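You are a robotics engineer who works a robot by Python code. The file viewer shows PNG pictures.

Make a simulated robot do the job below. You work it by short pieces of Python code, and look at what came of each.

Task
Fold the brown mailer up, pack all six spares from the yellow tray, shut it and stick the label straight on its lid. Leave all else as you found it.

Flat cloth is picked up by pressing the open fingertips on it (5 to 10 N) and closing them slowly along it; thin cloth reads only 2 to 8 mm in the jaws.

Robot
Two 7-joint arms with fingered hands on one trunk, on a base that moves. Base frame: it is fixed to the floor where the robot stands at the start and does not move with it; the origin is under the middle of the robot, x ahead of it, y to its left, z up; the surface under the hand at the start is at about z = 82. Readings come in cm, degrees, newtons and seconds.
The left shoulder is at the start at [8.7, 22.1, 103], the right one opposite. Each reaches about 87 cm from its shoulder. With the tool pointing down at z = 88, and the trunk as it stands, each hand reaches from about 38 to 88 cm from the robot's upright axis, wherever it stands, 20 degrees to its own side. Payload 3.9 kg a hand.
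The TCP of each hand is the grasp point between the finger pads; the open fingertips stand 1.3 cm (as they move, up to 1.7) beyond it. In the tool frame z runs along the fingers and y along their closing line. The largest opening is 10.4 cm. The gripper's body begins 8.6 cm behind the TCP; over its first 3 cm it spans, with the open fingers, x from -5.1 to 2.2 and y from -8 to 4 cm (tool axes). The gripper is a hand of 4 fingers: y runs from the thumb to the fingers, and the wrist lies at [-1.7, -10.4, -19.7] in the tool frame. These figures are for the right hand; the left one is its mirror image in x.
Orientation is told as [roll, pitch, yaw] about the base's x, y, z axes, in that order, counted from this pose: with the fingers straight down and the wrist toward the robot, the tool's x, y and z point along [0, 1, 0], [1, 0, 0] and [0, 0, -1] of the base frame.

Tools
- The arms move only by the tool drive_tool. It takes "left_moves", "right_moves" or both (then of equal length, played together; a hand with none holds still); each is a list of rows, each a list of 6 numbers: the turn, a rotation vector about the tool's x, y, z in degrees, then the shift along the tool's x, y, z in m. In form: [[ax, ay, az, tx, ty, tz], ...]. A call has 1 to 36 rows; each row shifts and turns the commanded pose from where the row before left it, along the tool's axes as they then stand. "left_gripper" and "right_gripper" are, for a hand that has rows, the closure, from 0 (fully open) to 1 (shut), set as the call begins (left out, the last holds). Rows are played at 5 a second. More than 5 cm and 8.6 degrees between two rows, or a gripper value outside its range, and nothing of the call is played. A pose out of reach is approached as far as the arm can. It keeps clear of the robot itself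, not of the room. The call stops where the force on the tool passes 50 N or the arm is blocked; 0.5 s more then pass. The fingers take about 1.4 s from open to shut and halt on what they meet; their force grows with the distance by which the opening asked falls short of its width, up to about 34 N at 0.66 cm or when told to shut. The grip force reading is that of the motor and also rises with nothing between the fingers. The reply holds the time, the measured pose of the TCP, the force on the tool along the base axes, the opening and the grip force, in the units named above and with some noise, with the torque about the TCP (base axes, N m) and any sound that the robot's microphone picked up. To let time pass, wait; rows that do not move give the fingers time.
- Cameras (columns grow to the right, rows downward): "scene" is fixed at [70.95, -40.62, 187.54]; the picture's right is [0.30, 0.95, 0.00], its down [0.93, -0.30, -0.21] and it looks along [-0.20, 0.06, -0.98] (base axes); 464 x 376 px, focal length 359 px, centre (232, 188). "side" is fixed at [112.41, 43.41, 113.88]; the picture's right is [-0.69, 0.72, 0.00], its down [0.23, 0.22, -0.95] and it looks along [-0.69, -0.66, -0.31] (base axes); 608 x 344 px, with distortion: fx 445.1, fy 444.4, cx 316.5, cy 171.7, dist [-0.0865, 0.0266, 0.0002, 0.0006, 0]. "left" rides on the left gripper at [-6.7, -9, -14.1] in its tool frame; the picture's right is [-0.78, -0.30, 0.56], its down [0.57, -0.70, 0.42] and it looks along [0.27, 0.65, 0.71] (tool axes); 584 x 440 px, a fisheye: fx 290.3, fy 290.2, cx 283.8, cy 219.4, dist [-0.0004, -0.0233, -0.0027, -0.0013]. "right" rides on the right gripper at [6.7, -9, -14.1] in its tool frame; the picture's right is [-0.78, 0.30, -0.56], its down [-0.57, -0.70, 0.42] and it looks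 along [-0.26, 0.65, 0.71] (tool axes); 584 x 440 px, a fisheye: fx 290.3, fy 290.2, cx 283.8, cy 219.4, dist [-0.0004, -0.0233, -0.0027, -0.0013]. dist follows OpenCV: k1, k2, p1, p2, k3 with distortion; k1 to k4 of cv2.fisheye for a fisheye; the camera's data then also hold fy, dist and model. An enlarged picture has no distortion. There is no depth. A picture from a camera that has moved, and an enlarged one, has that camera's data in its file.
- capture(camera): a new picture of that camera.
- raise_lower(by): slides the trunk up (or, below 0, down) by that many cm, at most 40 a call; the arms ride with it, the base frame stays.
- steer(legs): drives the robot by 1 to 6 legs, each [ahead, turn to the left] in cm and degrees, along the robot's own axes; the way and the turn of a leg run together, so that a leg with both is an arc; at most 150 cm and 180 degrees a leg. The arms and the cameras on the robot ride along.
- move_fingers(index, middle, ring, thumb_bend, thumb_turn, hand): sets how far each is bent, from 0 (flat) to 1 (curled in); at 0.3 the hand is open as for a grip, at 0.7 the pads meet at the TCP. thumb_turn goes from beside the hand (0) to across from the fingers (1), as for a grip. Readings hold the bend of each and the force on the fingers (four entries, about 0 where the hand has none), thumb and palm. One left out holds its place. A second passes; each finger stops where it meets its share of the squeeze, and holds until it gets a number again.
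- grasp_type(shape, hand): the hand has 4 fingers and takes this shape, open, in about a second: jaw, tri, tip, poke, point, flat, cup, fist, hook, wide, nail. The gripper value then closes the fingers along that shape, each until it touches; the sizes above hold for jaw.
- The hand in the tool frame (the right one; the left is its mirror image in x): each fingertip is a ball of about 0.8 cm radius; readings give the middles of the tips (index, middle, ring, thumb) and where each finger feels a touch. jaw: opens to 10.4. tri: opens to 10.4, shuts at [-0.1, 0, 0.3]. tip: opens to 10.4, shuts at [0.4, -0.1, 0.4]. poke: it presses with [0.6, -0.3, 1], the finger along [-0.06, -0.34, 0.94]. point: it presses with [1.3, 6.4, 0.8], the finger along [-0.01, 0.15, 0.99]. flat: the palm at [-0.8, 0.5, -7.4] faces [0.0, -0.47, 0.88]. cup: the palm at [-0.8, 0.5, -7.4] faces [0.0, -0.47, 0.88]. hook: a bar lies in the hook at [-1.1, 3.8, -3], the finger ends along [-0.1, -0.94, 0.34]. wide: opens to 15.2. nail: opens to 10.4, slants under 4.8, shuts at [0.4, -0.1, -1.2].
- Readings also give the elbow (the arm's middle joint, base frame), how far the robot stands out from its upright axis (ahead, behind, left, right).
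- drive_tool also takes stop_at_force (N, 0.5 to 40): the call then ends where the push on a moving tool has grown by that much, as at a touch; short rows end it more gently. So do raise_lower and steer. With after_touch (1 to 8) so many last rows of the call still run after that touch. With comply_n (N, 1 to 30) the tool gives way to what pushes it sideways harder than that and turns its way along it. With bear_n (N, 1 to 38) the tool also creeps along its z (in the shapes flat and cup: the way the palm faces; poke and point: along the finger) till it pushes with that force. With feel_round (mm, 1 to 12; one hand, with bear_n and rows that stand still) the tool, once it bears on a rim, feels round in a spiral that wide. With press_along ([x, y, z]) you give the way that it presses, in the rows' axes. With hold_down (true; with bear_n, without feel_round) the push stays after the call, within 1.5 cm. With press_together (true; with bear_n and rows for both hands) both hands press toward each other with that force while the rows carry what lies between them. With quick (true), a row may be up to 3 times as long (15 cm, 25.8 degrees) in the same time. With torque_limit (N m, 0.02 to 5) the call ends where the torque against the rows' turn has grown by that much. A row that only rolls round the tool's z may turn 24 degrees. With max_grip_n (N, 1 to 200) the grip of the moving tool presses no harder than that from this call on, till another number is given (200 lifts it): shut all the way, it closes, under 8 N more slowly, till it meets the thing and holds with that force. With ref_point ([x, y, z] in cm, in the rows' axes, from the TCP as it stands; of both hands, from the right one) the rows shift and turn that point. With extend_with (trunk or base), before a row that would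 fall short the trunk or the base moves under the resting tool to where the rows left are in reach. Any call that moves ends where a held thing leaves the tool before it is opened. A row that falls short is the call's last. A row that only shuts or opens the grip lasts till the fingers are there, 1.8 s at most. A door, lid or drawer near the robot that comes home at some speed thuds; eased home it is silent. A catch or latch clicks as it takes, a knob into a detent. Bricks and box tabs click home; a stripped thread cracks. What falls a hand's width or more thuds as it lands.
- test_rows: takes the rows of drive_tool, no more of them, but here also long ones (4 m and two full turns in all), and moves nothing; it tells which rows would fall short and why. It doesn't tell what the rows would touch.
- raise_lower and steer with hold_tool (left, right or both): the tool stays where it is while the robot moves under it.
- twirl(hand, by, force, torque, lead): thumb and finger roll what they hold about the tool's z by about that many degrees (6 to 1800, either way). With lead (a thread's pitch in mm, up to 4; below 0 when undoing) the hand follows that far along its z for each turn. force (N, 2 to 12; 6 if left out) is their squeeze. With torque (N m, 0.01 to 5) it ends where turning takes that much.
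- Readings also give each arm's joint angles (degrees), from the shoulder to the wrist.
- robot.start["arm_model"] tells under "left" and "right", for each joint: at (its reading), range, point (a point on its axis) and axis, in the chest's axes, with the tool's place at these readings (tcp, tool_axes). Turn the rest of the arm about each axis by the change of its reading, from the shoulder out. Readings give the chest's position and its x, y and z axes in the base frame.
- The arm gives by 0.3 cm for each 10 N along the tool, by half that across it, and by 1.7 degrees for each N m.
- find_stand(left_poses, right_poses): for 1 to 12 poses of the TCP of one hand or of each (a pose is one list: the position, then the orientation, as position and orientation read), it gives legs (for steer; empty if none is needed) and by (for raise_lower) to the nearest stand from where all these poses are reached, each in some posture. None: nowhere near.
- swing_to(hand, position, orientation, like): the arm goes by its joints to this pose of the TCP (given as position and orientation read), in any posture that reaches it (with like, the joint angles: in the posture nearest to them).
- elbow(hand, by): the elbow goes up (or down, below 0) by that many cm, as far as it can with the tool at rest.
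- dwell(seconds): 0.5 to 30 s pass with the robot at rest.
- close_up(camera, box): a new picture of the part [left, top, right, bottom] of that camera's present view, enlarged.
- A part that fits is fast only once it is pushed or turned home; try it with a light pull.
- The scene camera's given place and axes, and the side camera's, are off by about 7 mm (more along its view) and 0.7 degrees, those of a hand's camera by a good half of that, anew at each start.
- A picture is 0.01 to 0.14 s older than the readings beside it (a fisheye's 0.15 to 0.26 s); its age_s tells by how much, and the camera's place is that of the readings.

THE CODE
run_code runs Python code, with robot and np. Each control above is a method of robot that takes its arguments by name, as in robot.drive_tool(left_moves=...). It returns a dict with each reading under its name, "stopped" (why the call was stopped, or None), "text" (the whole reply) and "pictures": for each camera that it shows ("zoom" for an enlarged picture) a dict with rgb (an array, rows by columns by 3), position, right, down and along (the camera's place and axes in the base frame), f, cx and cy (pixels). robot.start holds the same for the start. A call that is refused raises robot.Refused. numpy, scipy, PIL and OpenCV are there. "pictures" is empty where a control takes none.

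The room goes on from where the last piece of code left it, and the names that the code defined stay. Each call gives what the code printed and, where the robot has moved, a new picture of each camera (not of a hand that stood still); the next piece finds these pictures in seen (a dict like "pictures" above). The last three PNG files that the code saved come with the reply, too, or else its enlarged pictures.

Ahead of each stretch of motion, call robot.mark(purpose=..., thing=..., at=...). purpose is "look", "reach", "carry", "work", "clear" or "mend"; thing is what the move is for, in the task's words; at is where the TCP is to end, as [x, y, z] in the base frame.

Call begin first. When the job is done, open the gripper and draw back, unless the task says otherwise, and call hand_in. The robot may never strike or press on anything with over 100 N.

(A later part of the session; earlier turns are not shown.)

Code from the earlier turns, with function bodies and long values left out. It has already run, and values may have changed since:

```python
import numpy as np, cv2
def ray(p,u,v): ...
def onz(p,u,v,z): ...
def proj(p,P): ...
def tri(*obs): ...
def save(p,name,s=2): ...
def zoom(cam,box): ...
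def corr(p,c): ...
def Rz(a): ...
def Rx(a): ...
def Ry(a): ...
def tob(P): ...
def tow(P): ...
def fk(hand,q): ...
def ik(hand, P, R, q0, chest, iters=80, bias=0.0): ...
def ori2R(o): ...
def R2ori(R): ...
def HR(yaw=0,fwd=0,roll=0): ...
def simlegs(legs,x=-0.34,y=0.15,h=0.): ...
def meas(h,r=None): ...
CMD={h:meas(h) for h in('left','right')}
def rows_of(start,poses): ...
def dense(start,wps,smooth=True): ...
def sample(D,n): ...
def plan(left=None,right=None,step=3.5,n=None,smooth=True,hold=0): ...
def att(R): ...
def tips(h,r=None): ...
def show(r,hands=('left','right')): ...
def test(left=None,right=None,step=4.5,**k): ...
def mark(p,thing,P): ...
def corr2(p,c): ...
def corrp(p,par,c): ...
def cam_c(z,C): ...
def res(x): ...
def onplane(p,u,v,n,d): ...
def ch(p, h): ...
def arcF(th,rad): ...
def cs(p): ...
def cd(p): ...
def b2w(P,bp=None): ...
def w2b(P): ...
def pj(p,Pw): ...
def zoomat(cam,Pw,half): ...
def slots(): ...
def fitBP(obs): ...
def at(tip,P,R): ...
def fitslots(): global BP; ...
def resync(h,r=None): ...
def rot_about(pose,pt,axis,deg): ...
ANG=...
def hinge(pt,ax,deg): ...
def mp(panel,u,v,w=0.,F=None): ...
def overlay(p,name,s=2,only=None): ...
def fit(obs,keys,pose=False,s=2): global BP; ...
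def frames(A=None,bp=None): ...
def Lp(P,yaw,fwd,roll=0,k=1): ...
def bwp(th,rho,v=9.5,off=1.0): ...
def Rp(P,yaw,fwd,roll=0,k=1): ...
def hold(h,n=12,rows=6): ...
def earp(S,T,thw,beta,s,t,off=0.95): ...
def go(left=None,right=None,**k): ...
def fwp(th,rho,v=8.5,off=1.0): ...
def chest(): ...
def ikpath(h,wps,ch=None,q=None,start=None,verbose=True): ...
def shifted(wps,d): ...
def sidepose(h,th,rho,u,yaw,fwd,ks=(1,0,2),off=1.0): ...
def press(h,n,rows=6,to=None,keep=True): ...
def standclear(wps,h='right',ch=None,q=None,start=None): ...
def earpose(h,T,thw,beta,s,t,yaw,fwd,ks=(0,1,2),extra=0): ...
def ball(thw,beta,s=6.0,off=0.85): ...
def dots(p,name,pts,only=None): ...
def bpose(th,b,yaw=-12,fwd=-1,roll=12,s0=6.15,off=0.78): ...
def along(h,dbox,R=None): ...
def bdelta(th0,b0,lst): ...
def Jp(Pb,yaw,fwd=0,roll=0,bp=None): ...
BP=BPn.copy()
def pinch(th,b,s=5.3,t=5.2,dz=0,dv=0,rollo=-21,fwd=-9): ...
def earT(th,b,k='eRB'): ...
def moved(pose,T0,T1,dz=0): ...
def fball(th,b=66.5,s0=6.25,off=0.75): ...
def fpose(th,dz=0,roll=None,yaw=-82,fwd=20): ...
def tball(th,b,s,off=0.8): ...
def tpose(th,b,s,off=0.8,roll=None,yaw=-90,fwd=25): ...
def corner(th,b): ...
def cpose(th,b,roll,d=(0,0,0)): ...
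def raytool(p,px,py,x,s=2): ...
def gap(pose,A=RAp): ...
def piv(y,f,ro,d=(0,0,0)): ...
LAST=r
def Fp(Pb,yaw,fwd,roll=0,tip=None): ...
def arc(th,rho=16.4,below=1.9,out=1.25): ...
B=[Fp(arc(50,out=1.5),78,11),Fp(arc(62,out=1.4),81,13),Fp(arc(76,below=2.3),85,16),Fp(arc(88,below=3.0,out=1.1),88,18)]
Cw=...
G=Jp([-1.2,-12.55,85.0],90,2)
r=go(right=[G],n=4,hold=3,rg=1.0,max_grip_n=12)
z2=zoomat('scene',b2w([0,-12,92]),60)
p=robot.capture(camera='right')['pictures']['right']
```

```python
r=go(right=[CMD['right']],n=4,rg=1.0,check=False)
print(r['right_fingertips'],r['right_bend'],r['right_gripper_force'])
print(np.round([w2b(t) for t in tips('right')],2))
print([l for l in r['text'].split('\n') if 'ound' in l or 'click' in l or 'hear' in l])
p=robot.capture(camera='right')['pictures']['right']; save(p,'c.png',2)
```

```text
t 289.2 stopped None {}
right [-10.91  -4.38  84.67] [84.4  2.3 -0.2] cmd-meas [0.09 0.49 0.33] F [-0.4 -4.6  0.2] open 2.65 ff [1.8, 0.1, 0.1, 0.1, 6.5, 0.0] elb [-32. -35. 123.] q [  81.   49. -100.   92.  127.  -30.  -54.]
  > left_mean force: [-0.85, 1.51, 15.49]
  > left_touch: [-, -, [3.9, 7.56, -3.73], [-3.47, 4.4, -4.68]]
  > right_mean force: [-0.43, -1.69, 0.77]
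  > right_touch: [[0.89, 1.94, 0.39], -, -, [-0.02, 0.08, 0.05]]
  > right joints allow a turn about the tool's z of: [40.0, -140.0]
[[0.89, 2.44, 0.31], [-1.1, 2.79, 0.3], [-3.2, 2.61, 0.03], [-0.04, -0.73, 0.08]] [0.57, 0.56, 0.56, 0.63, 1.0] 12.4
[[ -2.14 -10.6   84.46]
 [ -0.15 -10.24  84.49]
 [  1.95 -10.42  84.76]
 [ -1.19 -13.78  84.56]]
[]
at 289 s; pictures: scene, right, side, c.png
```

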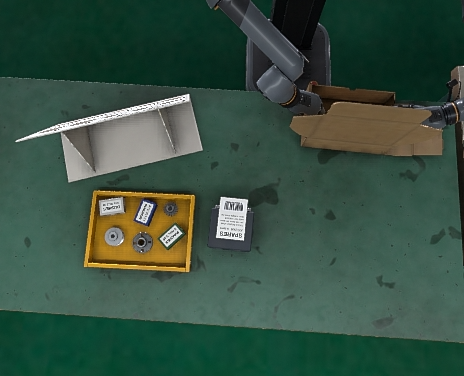

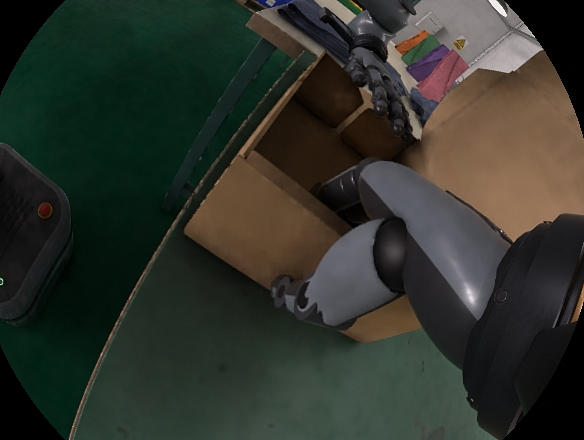

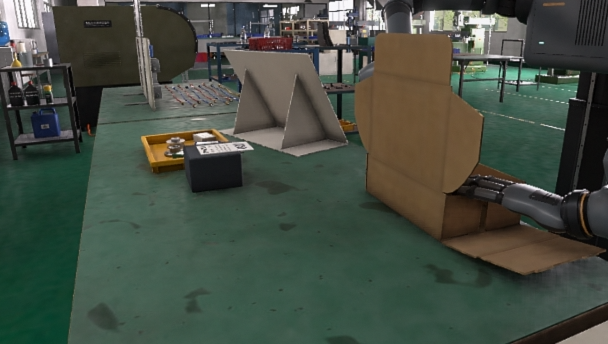

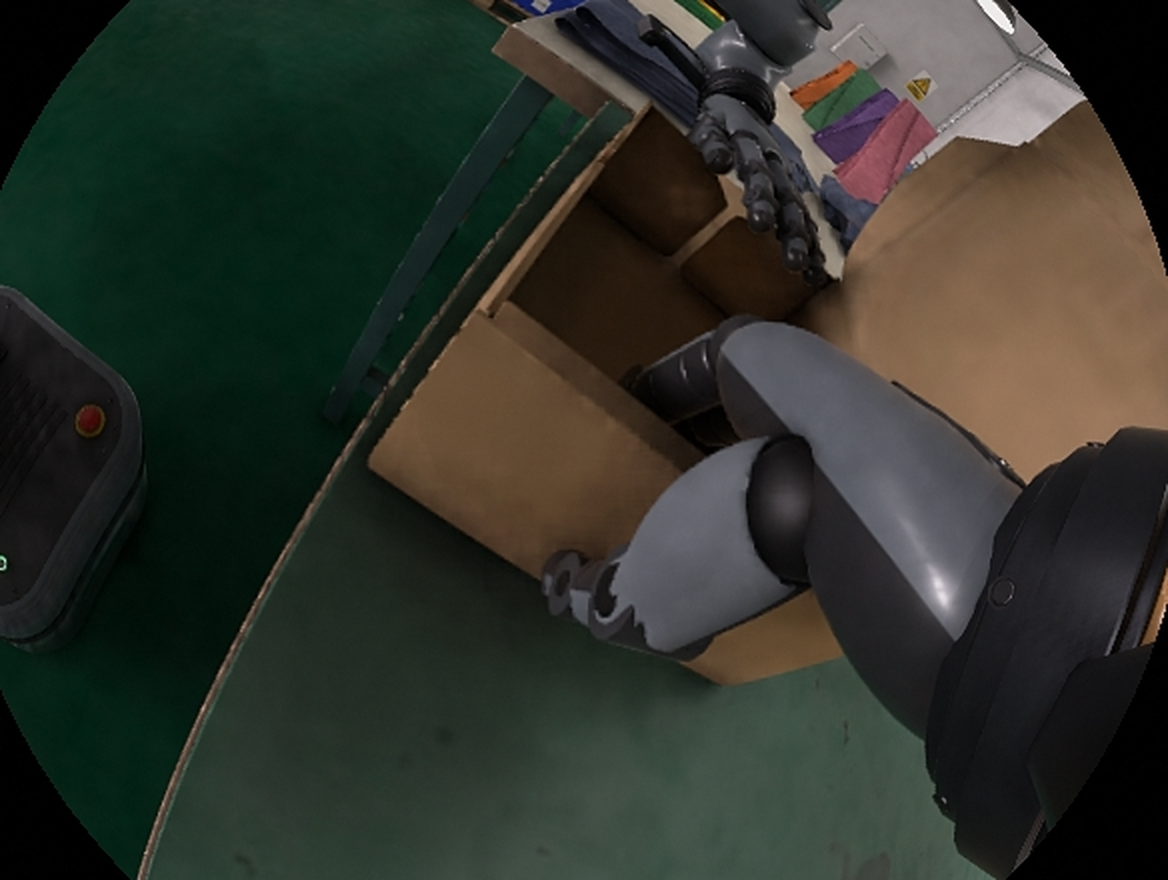

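```python
def snd(r): print([l for l in r['text'].split('\n') if any(k in l.lower() for k in('sound','click','hear','thud'))])
r=go(right=[CMD['right']],n=5,rg=1.0,max_grip_n=20,check=False)
print(r['right_fingertips'],r['right_bend'],r['right_gripper_force'])
print(np.round([w2b(t) for t in tips('right')],2)); snd(r)
p=robot.capture(camera='right')['pictures']['right']; save(p,'c.png',2)
```

```text
t 290.8 stopped None {}
right [-10.96  -4.41  84.64] [84.4  1.9  0. ] cmd-meas [0.14 0.52 0.36] F [-1.1 -5.9  0.6] open 1.58 ff [5.8, 1.6, 1.5, 0.0, 14.8, 0.1] elb [-32. -35. 123.] q [  82.   49. -100.   92.  127.  -30.  -53.]
  > left_mean force: [0.21, 1.38, 15.6]
  > left_touch: [-, -, [3.97, 7.41, -3.79], [-3.48, 4.36, -4.62]]
  > right_mean force: [-2.86, -5.08, -0.03]
  > right_touch: [[0.93, 1.37, 0.25], [-1.07, 1.45, 0.22], [-3.14, 1.39, -0.06], [0.01, 0.43, 0.17]]
  > right joints allow a turn about the tool's z of: [40.0, -140.0]
[[0.98, 2.04, 0.28], [-1.1, 2.12, 0.24], [-3.12, 1.94, -0.05], [-0.03, -0.1, 0.08]] [0.62, 0.61, 0.61, 0.74, 1.0] 20.3
[[ -2.28 -11.04  84.43]
 [ -0.2  -10.95  84.47]
 [  1.82 -11.13  84.75]
 [ -1.26 -13.18  84.56]]
[]
at 291 s; pictures: scene, right, side, c.png
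```

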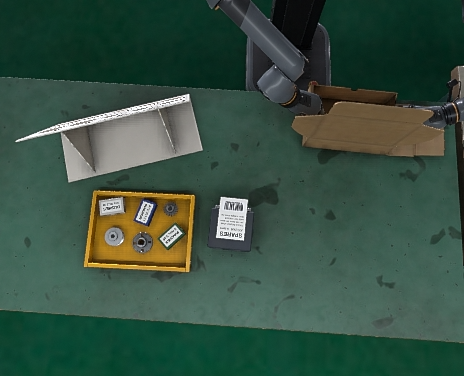

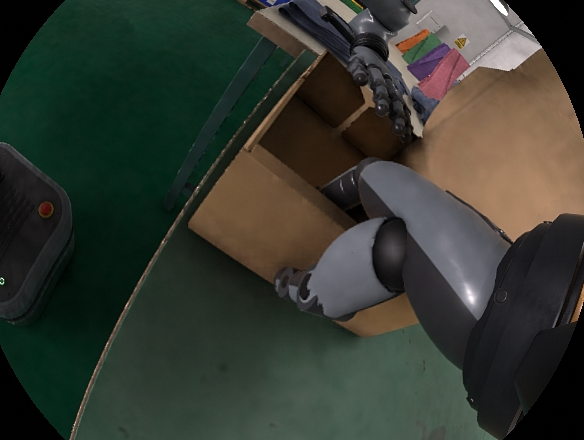

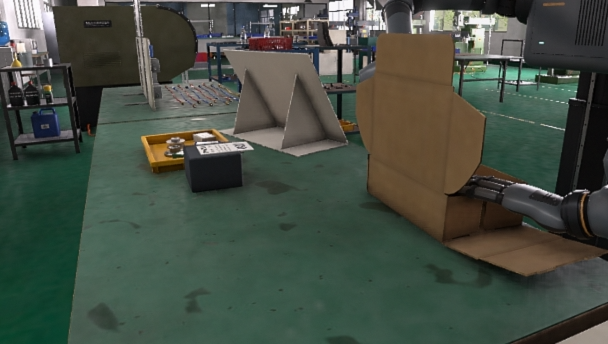

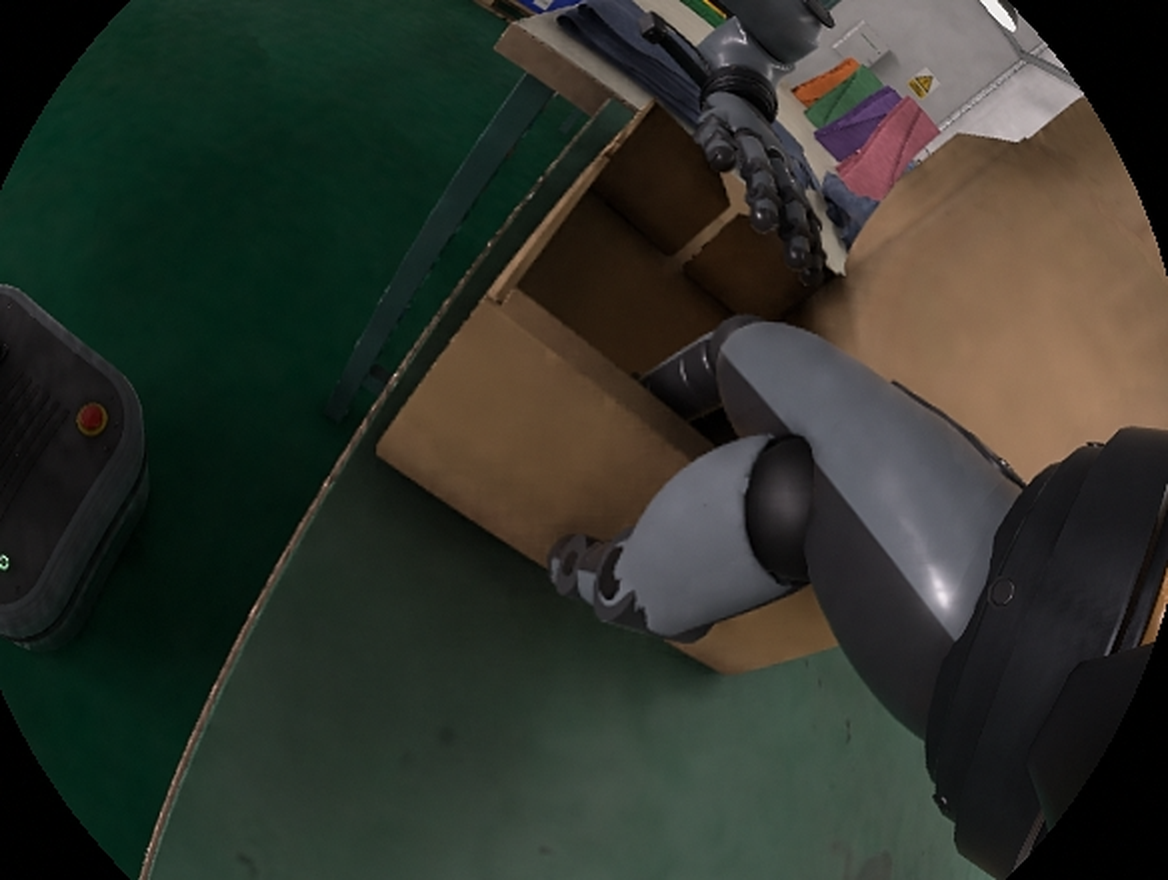

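```python
P,R=meas('right'); 
mark('work','right side wall tabs of the mailer',P+[0,0,-0.5])
r=go(right=[(CMD['right'][0]+Rz(BP[2])@np.array([0,0.4,0]),CMD['right'][1])],n=1,hold=7,bear_n=18,press_along=along('right',[0,0,-1]),check=False)
print(r['right_fingertips'],r['right_bend'],r['right_gripper_force'])
print(np.round([w2b(t) for t in tips('right')],2)); snd(r)
p=robot.capture(camera='right')['pictures']['right']; save(p,'c.png',2)
```

```text
t 292.9 stopped None {}
right [-10.8   -4.1   84.29] [84.3  2.4 -0.4] cmd-meas [0. 0. 0.] F [ -4.6 -12.9  17.6] open 1.48 ff [7.0, 1.8, 1.3, 0.1, 23.1, 0.0] elb [-32. -35. 123.] q [  81.   48. -100.   91.  126.  -30.  -54.]
  > left_mean force: [1.63, 0.87, 14.86]
  > left_touch: [-, -, [3.97, 7.3, -3.88], [-3.27, 4.48, -4.65]]
  > right_mean force: [-7.97, -9.78, 16.58]
  > right_touch: [[0.82, 1.28, 0.3], [-1.05, 1.32, 0.23], [-3.08, 1.39, -0.13], [0.09, 0.41, 0.08]]
  > right joints allow a turn about the tool's z of: [40.0, -140.0]
[[0.73, 1.95, 0.26], [-1.13, 2.03, 0.11], [-3.02, 1.98, -0.16], [-0.03, -0.1, 0.08]] [0.63, 0.62, 0.62, 0.74, 1.0] 20.0
[[ -1.9  -10.8   84.11]
 [ -0.04 -10.72  84.27]
 [  1.85 -10.77  84.55]
 [ -1.13 -12.85  84.21]]
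[]
at 293 s; pictures: scene, side, c.png
```

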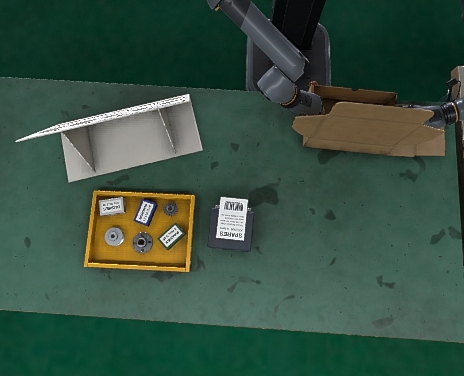

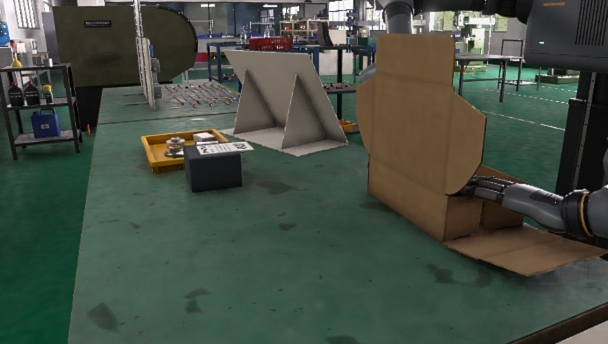

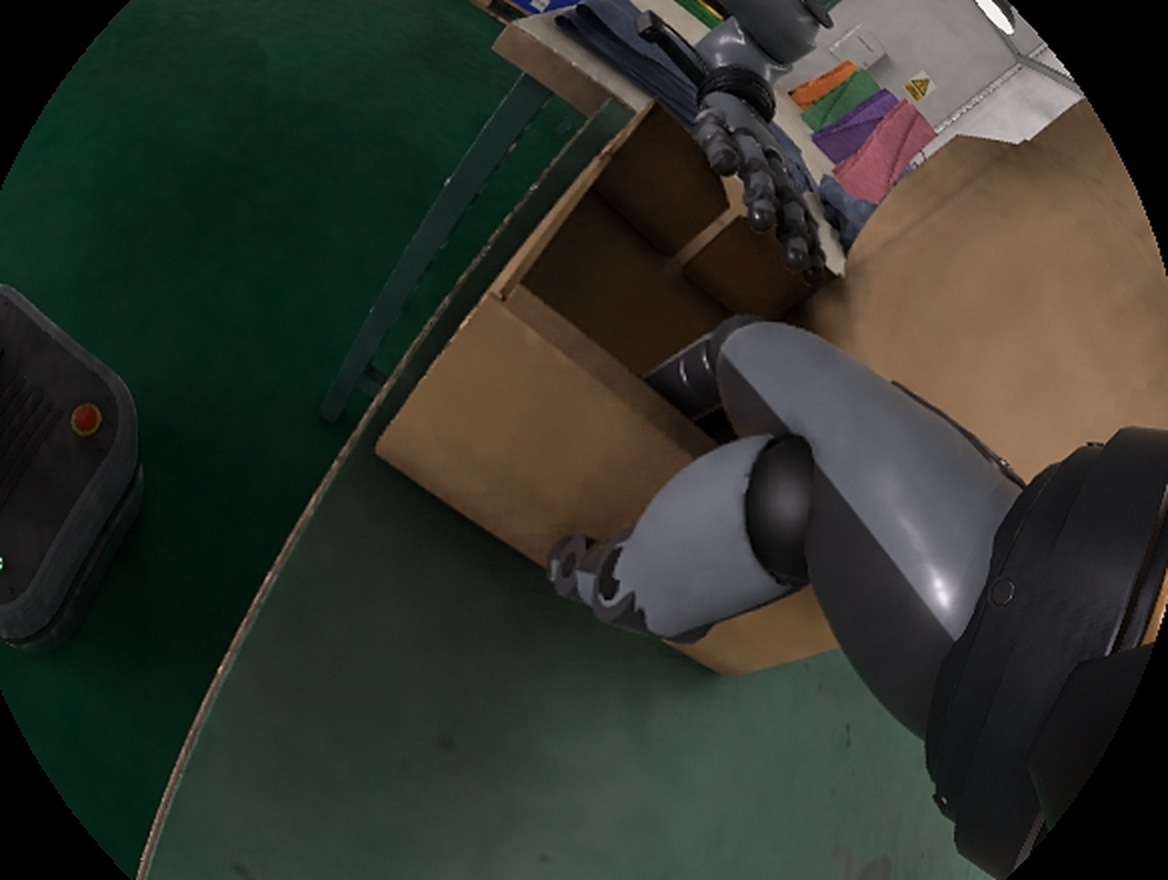

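```python
mark('work','right side wall tabs of the mailer',CMD['right'][0]+Rz(BP[2])@np.array([-0.2,-1.1,0]))
r=go(right=[(CMD['right'][0]+Rz(BP[2])@np.array([-0.2,-1.15,0]),CMD['right'][1])],n=3,hold=4,bear_n=20,press_along=along('right',[0,0,-1]),check=False)
print(r['right_fingertips'],r['right_bend'],r['right_gripper_force'])
print(np.round([w2b(t) for t in tips('right')],2)); snd(r)
p=robot.capture(camera='right')['pictures']['right']
z=zoom('right',[190,100,370,260]); save(z,'c.png',2)
z2=zoomat('scene',b2w([-4,-12,88]),35); save(z2,'b.png')
```

```text
t 294.9 stopped None {}
right [-10.93  -4.4   84.25] [84.4  2.9 -0.8] cmd-meas [0. 0. 0.] F [-0.3  1.1 21.4] open 1.59 ff [11.0, 4.8, 2.9, 0.0, 18.0, 0.1] elb [-33. -35. 123.] q [ 80.  50. -99.  92. 126. -30. -55.]
  > left_mean force: [0.11, 1.04, 15.95]
  > left_touch: [-, -, [3.96, 7.3, -3.92], [-3.11, 4.44, -4.73]]
  > right_mean force: [2.96, 2.14, 18.2]
  > right_touch: [[0.86, 1.69, 0.36], [-1.05, 1.69, 0.28], [-3.14, 1.68, -0.03], [-0.07, 0.78, 0.05]]
  > right joints allow a turn about the tool's z of: [40.0, -140.0]
[[0.98, 2.23, 0.25], [-1.08, 2.34, 0.26], [-3.05, 2.35, 0.03], [-0.12, 0.21, -0.06]] [0.6, 0.59, 0.59, 0.74, 1.0] 20.3
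[[ -2.25 -10.84  84.1 ]
 [ -0.19 -10.72  84.12]
 [  1.78 -10.71  84.38]
 [ -1.14 -12.86  84.32]]
[]
at 295 s; pictures: scene, right, side, c.png, b.png
```

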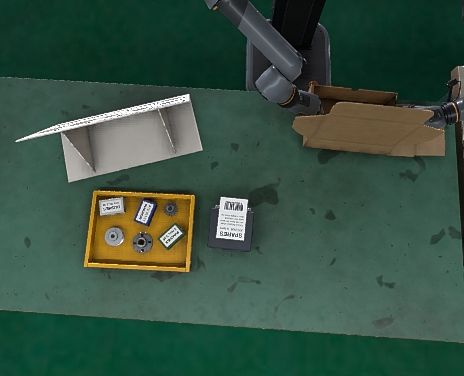

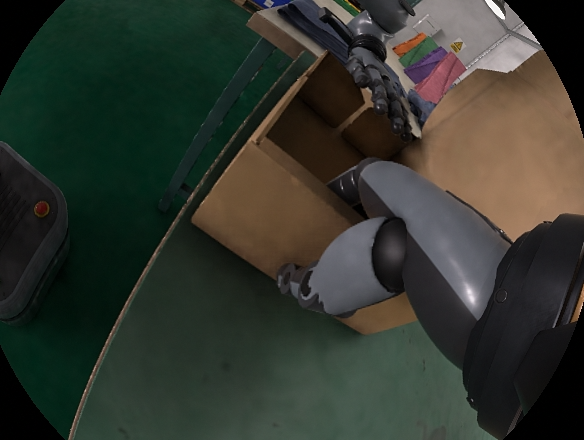

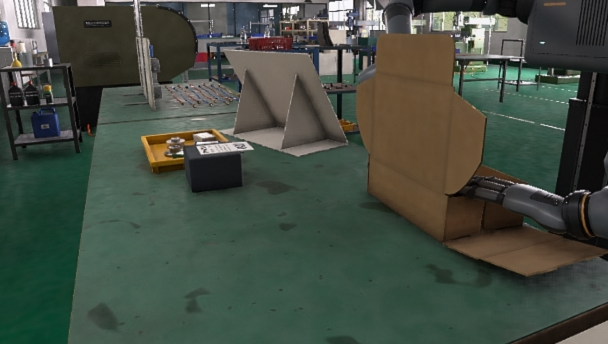

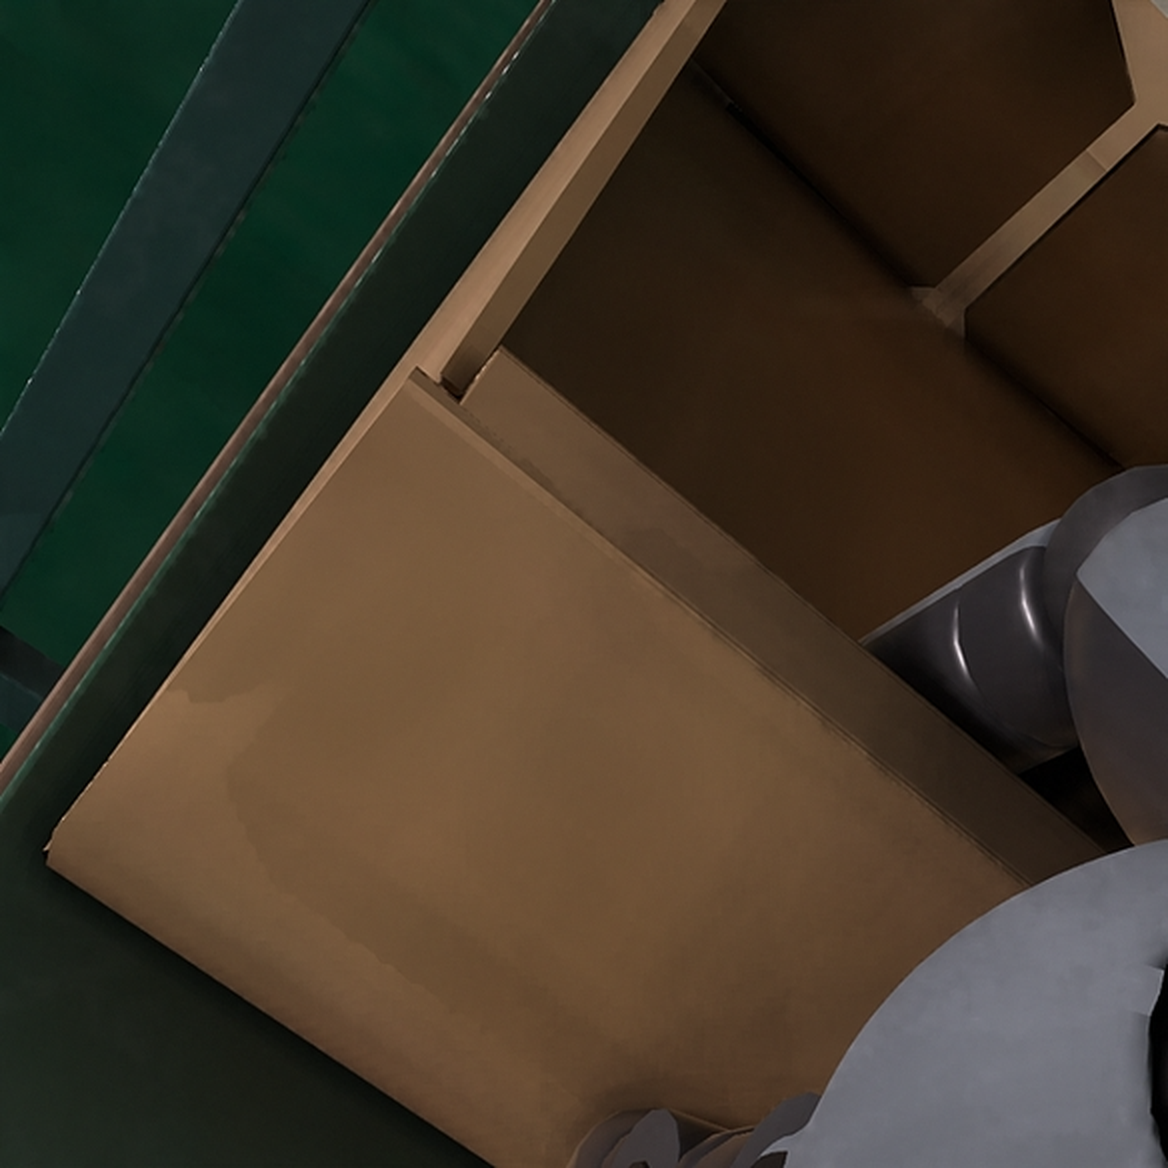

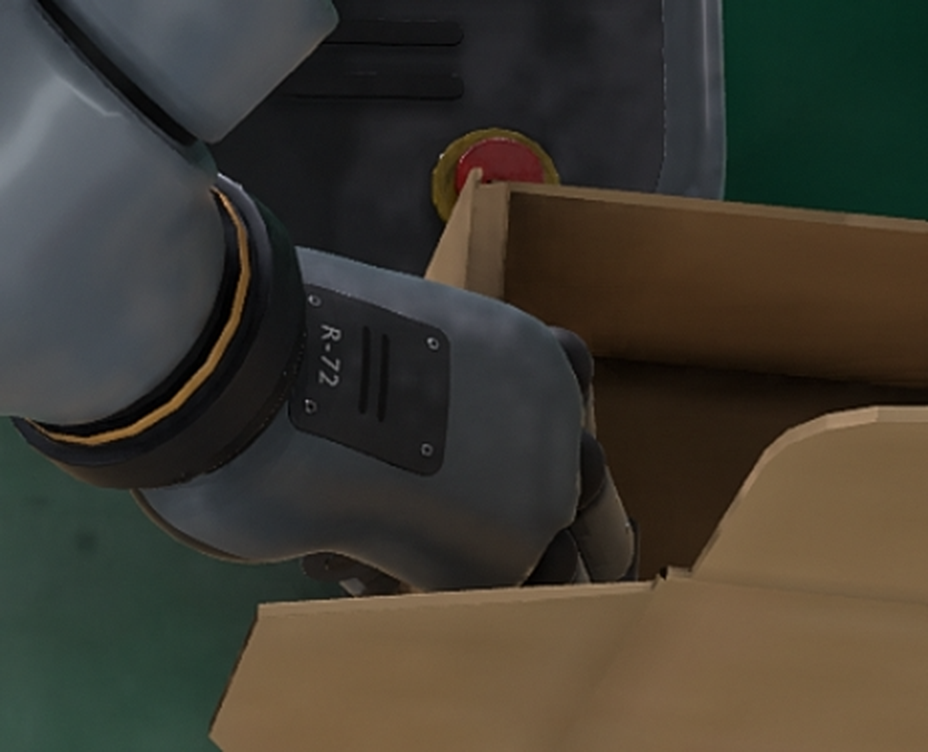

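```python
print(LAST['text']); print([k for k in LAST.keys()])
zs=zoomat('side',b2w([8,5,88]),110); 
z2=zoomat('scene',b2w([0,0,88]),75)
save(zs,'a.png'); save(z2,'b.png')
```

```text
t: 294.9
left_position: [45.96, 19.86, 82.72]
left_orientation: [-7.0, -32.6, -90.7]
left_ft_force: [1.6, 0.3, 15.1]
left_mean force: [0.11, 1.04, 15.95]
left_still pressing with: 16
left_torque: [-0.46, -0.01, 0.01]
left_opening: 9.6
left_gripper_force: 0.0
left_shape: flat
left_bend: [0.0, 0.0, 0.0, 0.72, 0.0]
left_finger forces: [0.0, 0.0, 6.9, 0.0, 8.8, 0.1]
left_fingertips: [[-1.62, 9.58, -2.42], [1.2, 10.5, -1.93], [3.97, 9.7, -2.42], [-3.38, 5.88, -4.67]]
left_touch: [-, -, [3.96, 7.3, -3.92], [-3.11, 4.44, -4.73]]
left_joint angles: [27.7, 39.8, -15.8, 61.7, 114.8, -75.8, -83.5]
left_elbow: [17.79, 46.62, 103.86]
right_position: [34.13, -5.36, 84.25]
right_orientation: [-0.8, -2.9, 66.1]
right_ft_force: [0.1, 1.1, 21.4]
right_mean force: [2.96, 2.14, 18.2]
right_torque: [0.24, -0.16, 0.06]
right_opening: 1.59
right_gripper_force: 20.3
right_shape: jaw
right_bend: [0.6, 0.59, 0.59, 0.74, 1.0]
right_finger forces: [11.0, 4.8, 2.9, 0.0, 18.0, 0.1]
right_fingertips: [[0.98, 2.23, 0.25], [-1.08, 2.34, 0.26], [-3.05, 2.35, 0.03], [-0.12, 0.21, -0.06]]
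right_touch: [[0.86, 1.69, 0.36], [-1.05, 1.69, 0.28], [-3.14, 1.68, -0.03], [-0.07, 0.78, 0.05]]
right_joint angles: [79.5, 49.7, -98.6, 91.5, 126.3, -29.7, -55.0]
right_elbow: [3.98, -27.81, 122.52]
right joints allow a turn about the tool's z of: [40.0, -140.0]
trunk travel left (down, up): [-67.6, 26.4]
robot x, y, heading: [-16.31, 17.19, -19.2]
stands out: [65.6, 23.7, 47.5, 43.7]
chest position: [-17.09, 17.71, 122.15]
chest axes: [[0.9439, -0.3303, 0.0041], [0.3303, 0.9439, 0.0], [-0.0038, 0.0013, 1.0]]
['stopped', 'text', 't', 'left_position', 'left_orientation', 'left_ft_force', 'left_mean force', 'left_still pressing with', 'left_torque', 'left_opening', 'left_gripper_force', 'left_shape', 'left_bend', 'left_finger forces', 'left_fingertips', 'left_touch', 'left_joint angles', 'left_elbow', 'right_position', 'right_orientation', 'right_ft_force', 'right_mean force', 'right_torque', 'right_opening', 'right_gripper_force', 'right_shape', 'right_bend', 'right_finger forces', 'right_fingertips', 'right_touch', 'right_joint angles', 'right_elbow', "right joints allow a turn about the tool's z of", 'trunk travel left (down, up)', 'robot x, y, heading', 'stands out', 'chest position', 'chest axes', 'pictures']
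at 295 s; pictures: a.png, b.png
```

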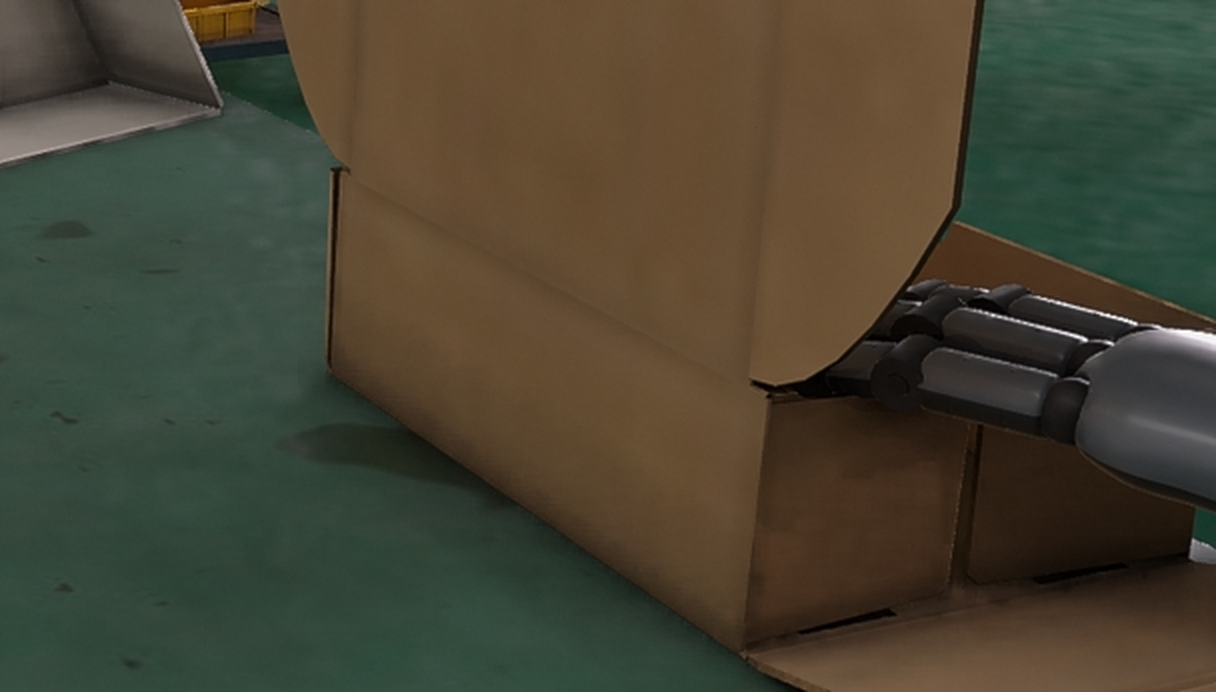

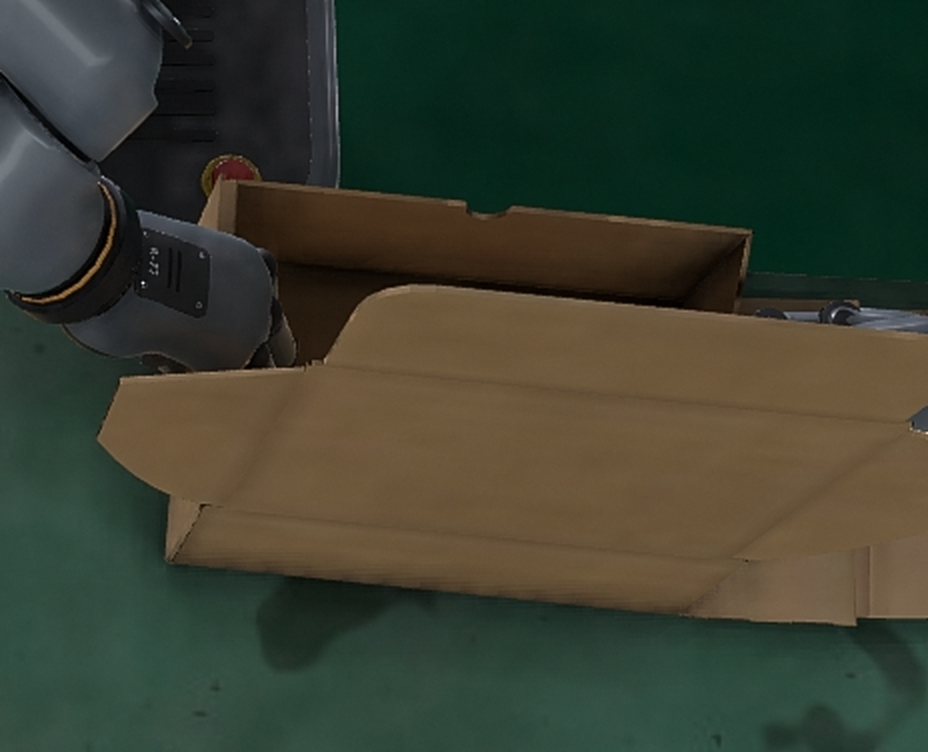

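```python
P,R=CMD['right']; piv=np.array([0,1.25,0.2]); Pp=P+R@piv
G=at(piv,Pp+[0,0,-0.3],HR(90+BP[2],-3,-14))
mark('work','right side wall tabs of the mailer',G[0])
r=go(right=[G],n=4,hold=7,bear_n=24,max_grip_n=7,rg=1.0,press_along=along('right',[0,0,-1],HR(90+BP[2],-2,-10)),check=False)
print(r['right_fingertips'],r['right_bend'],r['right_gripper_force'],r['right_torque'])
print(np.round([w2b(t) for t in tips('right')],2)); snd(r)
z=zoom('right',[170,80,390,300]); save(z,'c.png',2)
```

```text
t 297.9 stopped None {}
right [-11.1   -4.06  83.76] [ 84.3  -2.4 -13.9] cmd-meas [0. 0. 0.] F [-0.8  3.3 23.7] open 1.62 ff [24.3, 0.0, 1.2, 0.2, 3.8, 0.0] elb [-30. -26. 132.] q [ 106.   36. -136.  103.  114.    6.  -28.]
  > left_mean force: [1.66, 0.09, 16.02]
  > left_touch: [-, -, [3.9, 7.17, -3.92], [-3.32, 4.49, -4.6]]
  > right_mean force: [0.12, 3.25, 23.86]
  > right_touch: [[1.31, 1.86, 1.07], -, [-3.04, 1.4, 0.1], [0.01, 0.43, 0.08]]
  > right joints allow a turn about the tool's z of: [0.0, -170.0]
[[0.85, 1.96, 0.16], [-1.06, 2.23, 0.32], [-3.15, 1.93, 0.14], [-0.08, -0.18, 0.08]] [0.62, 0.59, 0.61, 0.74, 1.0] 7.2 [0.59, 0.03, 0.04]
[[ -2.23 -10.8   83.32]
 [ -0.34 -10.53  83.61]
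 [  1.64 -10.81  84.3 ]
 [ -1.36 -12.93  83.71]]
[]
at 298 s; pictures: scene, right, side, c.png
```

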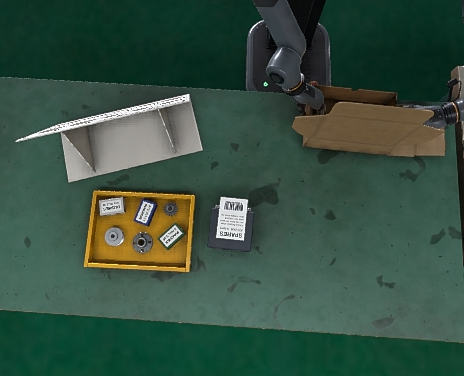

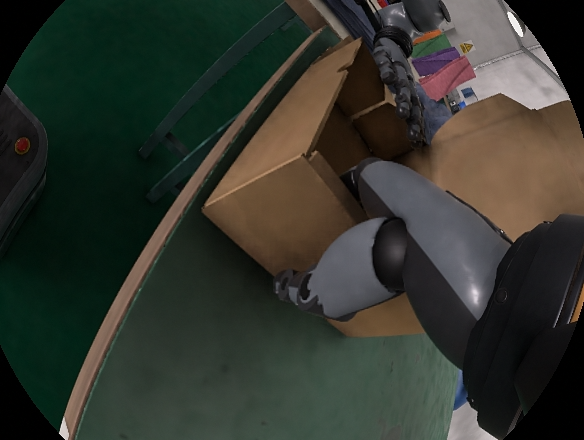

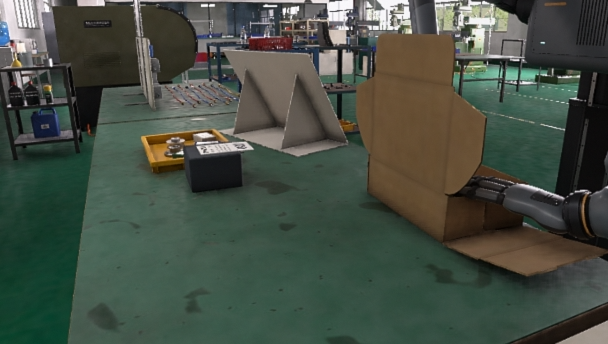

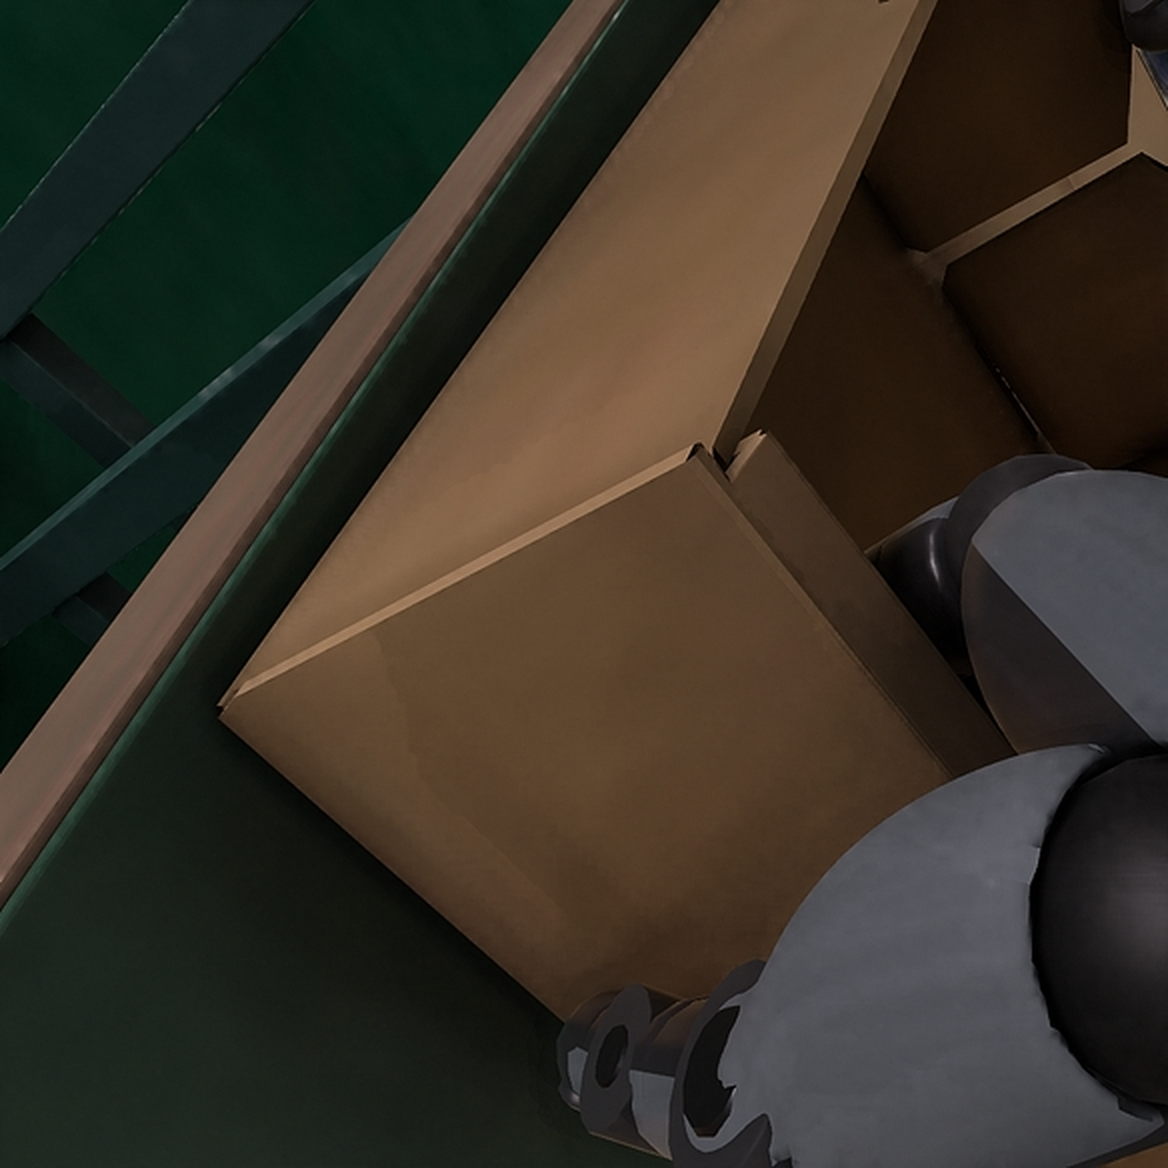

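```python
BP=np.array(BP,float); BP[:2]+= (Rz(BP[2])@np.array([0,0.68,0]))[:2]
resync('right'); print(w2b(CMD['right'][0]),w2b(meas('right')[0]))
G=Jp([-1.2,-12.3,85.0],90,0,-4)
mark('work','right side wall tabs of the mailer',G[0])
r=go(right=[G],n=4,hold=3,rg=0.8,max_grip_n=20)
print(r['right_fingertips'],r['right_bend'],r['right_gripper_force'],r['right_torque'])
print(np.round([w2b(t) for t in tips('right')],2)); snd(r)
z=zoom('right',[170,80,390,300]); save(z,'c.png',2)
z2=zoomat('scene',b2w([-4,-12,88]),35); save(z2,'b.png')
```

```text
[ -1.36 -13.48  83.06] [ -1.46 -13.42  83.76]
t 299.8 stopped None {}
right [-10.83  -3.68  84.32] [83.8 -0.5 -3.2] cmd-meas [0.11 0.72 0.68] F [-0.9 -2.2 -1. ] open 1.41 ff [1.1, 0.3, 0.1, 0.0, 4.0, 0.0] elb [-32. -34. 124.] q [  82.   49. -102.   95.  115.  -26.  -43.]
  > left_mean force: [0.12, 1.1, 16.11]
  > left_touch: [-, -, [3.91, 7.11, -4.14], [-3.41, 4.47, -4.58]]
  > right_mean force: [-1.48, -0.55, -0.91]
  > right_touch: [[0.78, 1.08, 0.21], [-1.11, 1.11, 0.32], -, [-0.19, 0.07, 0.15]]
  > right joints allow a turn about the tool's z of: [10.0, -150.0]
[[0.87, 1.77, 0.15], [-1.14, 1.75, 0.26], [-3.14, 1.9, 0.1], [-0.13, -0.66, 0.26]] [0.64, 0.63, 0.61, 0.72, 1.0] 0.1 [0.01, 0.0, 0.01]
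[[ -2.08 -11.25  84.11]
 [ -0.07 -11.28  84.11]
 [  1.92 -11.14  84.38]
 [ -1.09 -13.69  84.07]]
[]
at 300 s; pictures: scene, right, side, c.png, b.png
```

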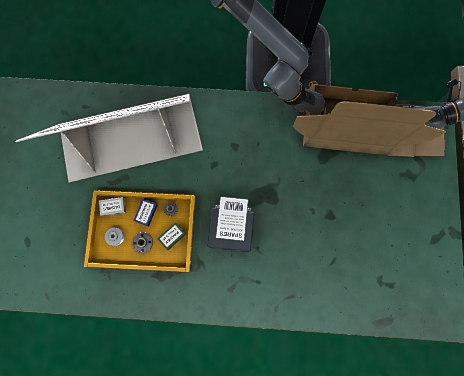

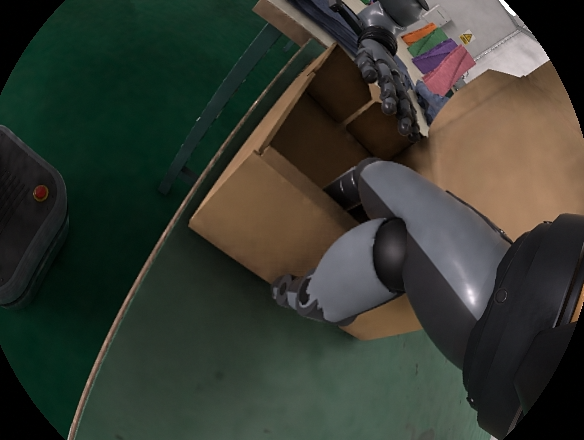

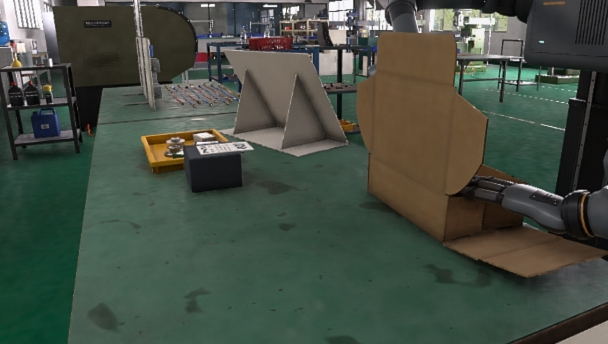

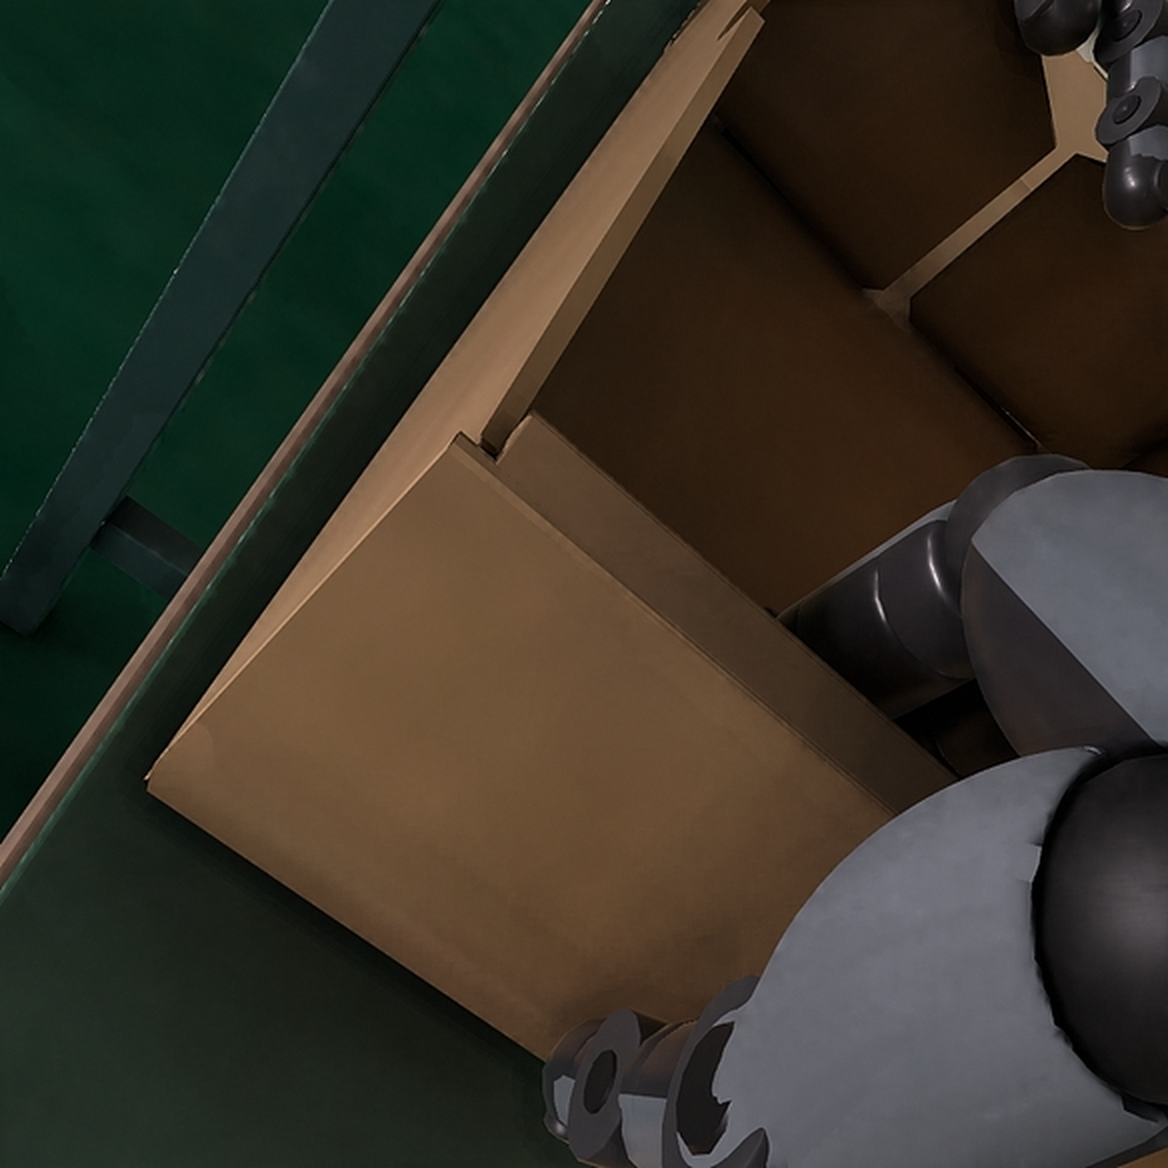

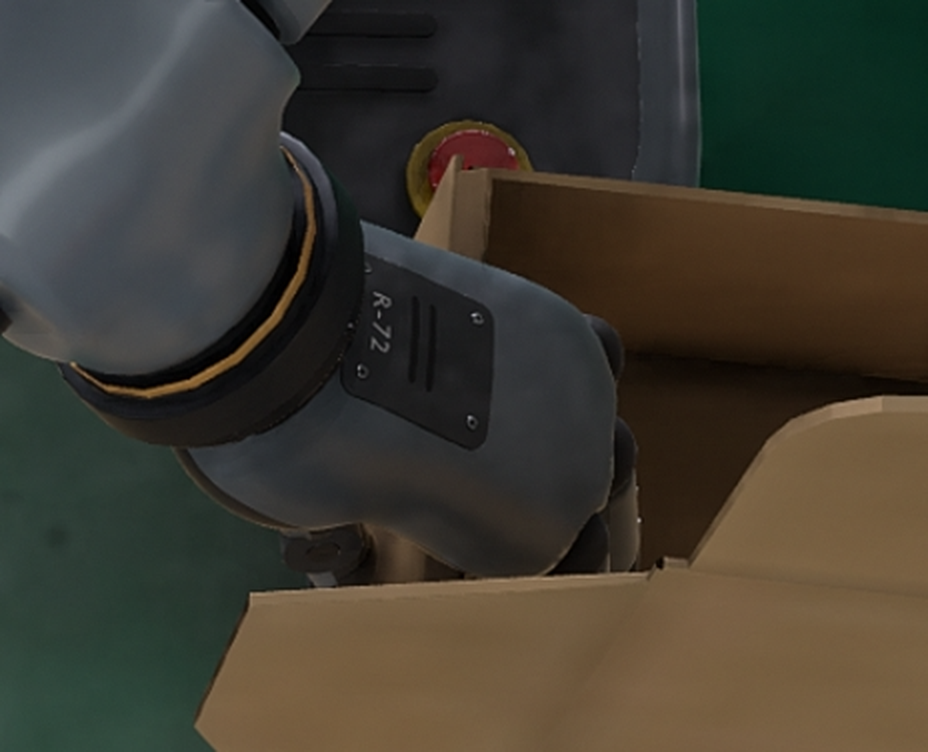

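```python
CMD['right']=meas('right')
G=Jp([-1.2,-12.4,84.8],90,0,-3)
r=go(right=[G],n=2,hold=3,rg=0.76)
print(r['right_fingertips'],r['right_bend'],r['right_gripper_force'],r['right_torque'])
print(np.round([w2b(t) for t in tips('right')],2)); snd(r)
z2=zoomat('scene',b2w([-4,-12,88]),35); save(z2,'b.png')
```

```text
t 301.8 stopped None {}
right [-10.72  -3.27  84.77] [83.6 -0.2 -2.7] cmd-meas [-0.02  0.2   0.03] F [-1.3 -7.5 -0.9] open 1.84 ff [0.8, 0.4, 0.0, 0.0, 8.5, 0.0] elb [-32. -34. 124.] q [  82.   48. -101.   95.  115.  -27.  -42.]
  > left_mean force: [0.76, 1.54, 16.07]
  > left_touch: [-, -, [3.74, 7.13, -4.07], [-3.39, 4.59, -4.61]]
  > right_mean force: [-3.34, -5.46, -0.51]
  > right_touch: [[0.85, 1.16, 0.17], [-1.11, 1.2, 0.37], -, [-0.03, -0.38, 0.23]]
  > right joints allow a turn about the tool's z of: [10.0, -150.0]
[[0.75, 1.83, 0.2], [-1.11, 1.94, 0.27], [-3.09, 2.11, 0.12], [-0.13, -0.92, 0.18]] [0.64, 0.62, 0.59, 0.65, 1.0] 0.1 [0.01, 0.02, -0.01]
[[ -1.89 -10.76  84.53]
 [ -0.02 -10.67  84.55]
 [  1.95 -10.52  84.79]
 [ -1.03 -13.52  84.6 ]]
[]
at 302 s; pictures: scene, right, side, b.png
```

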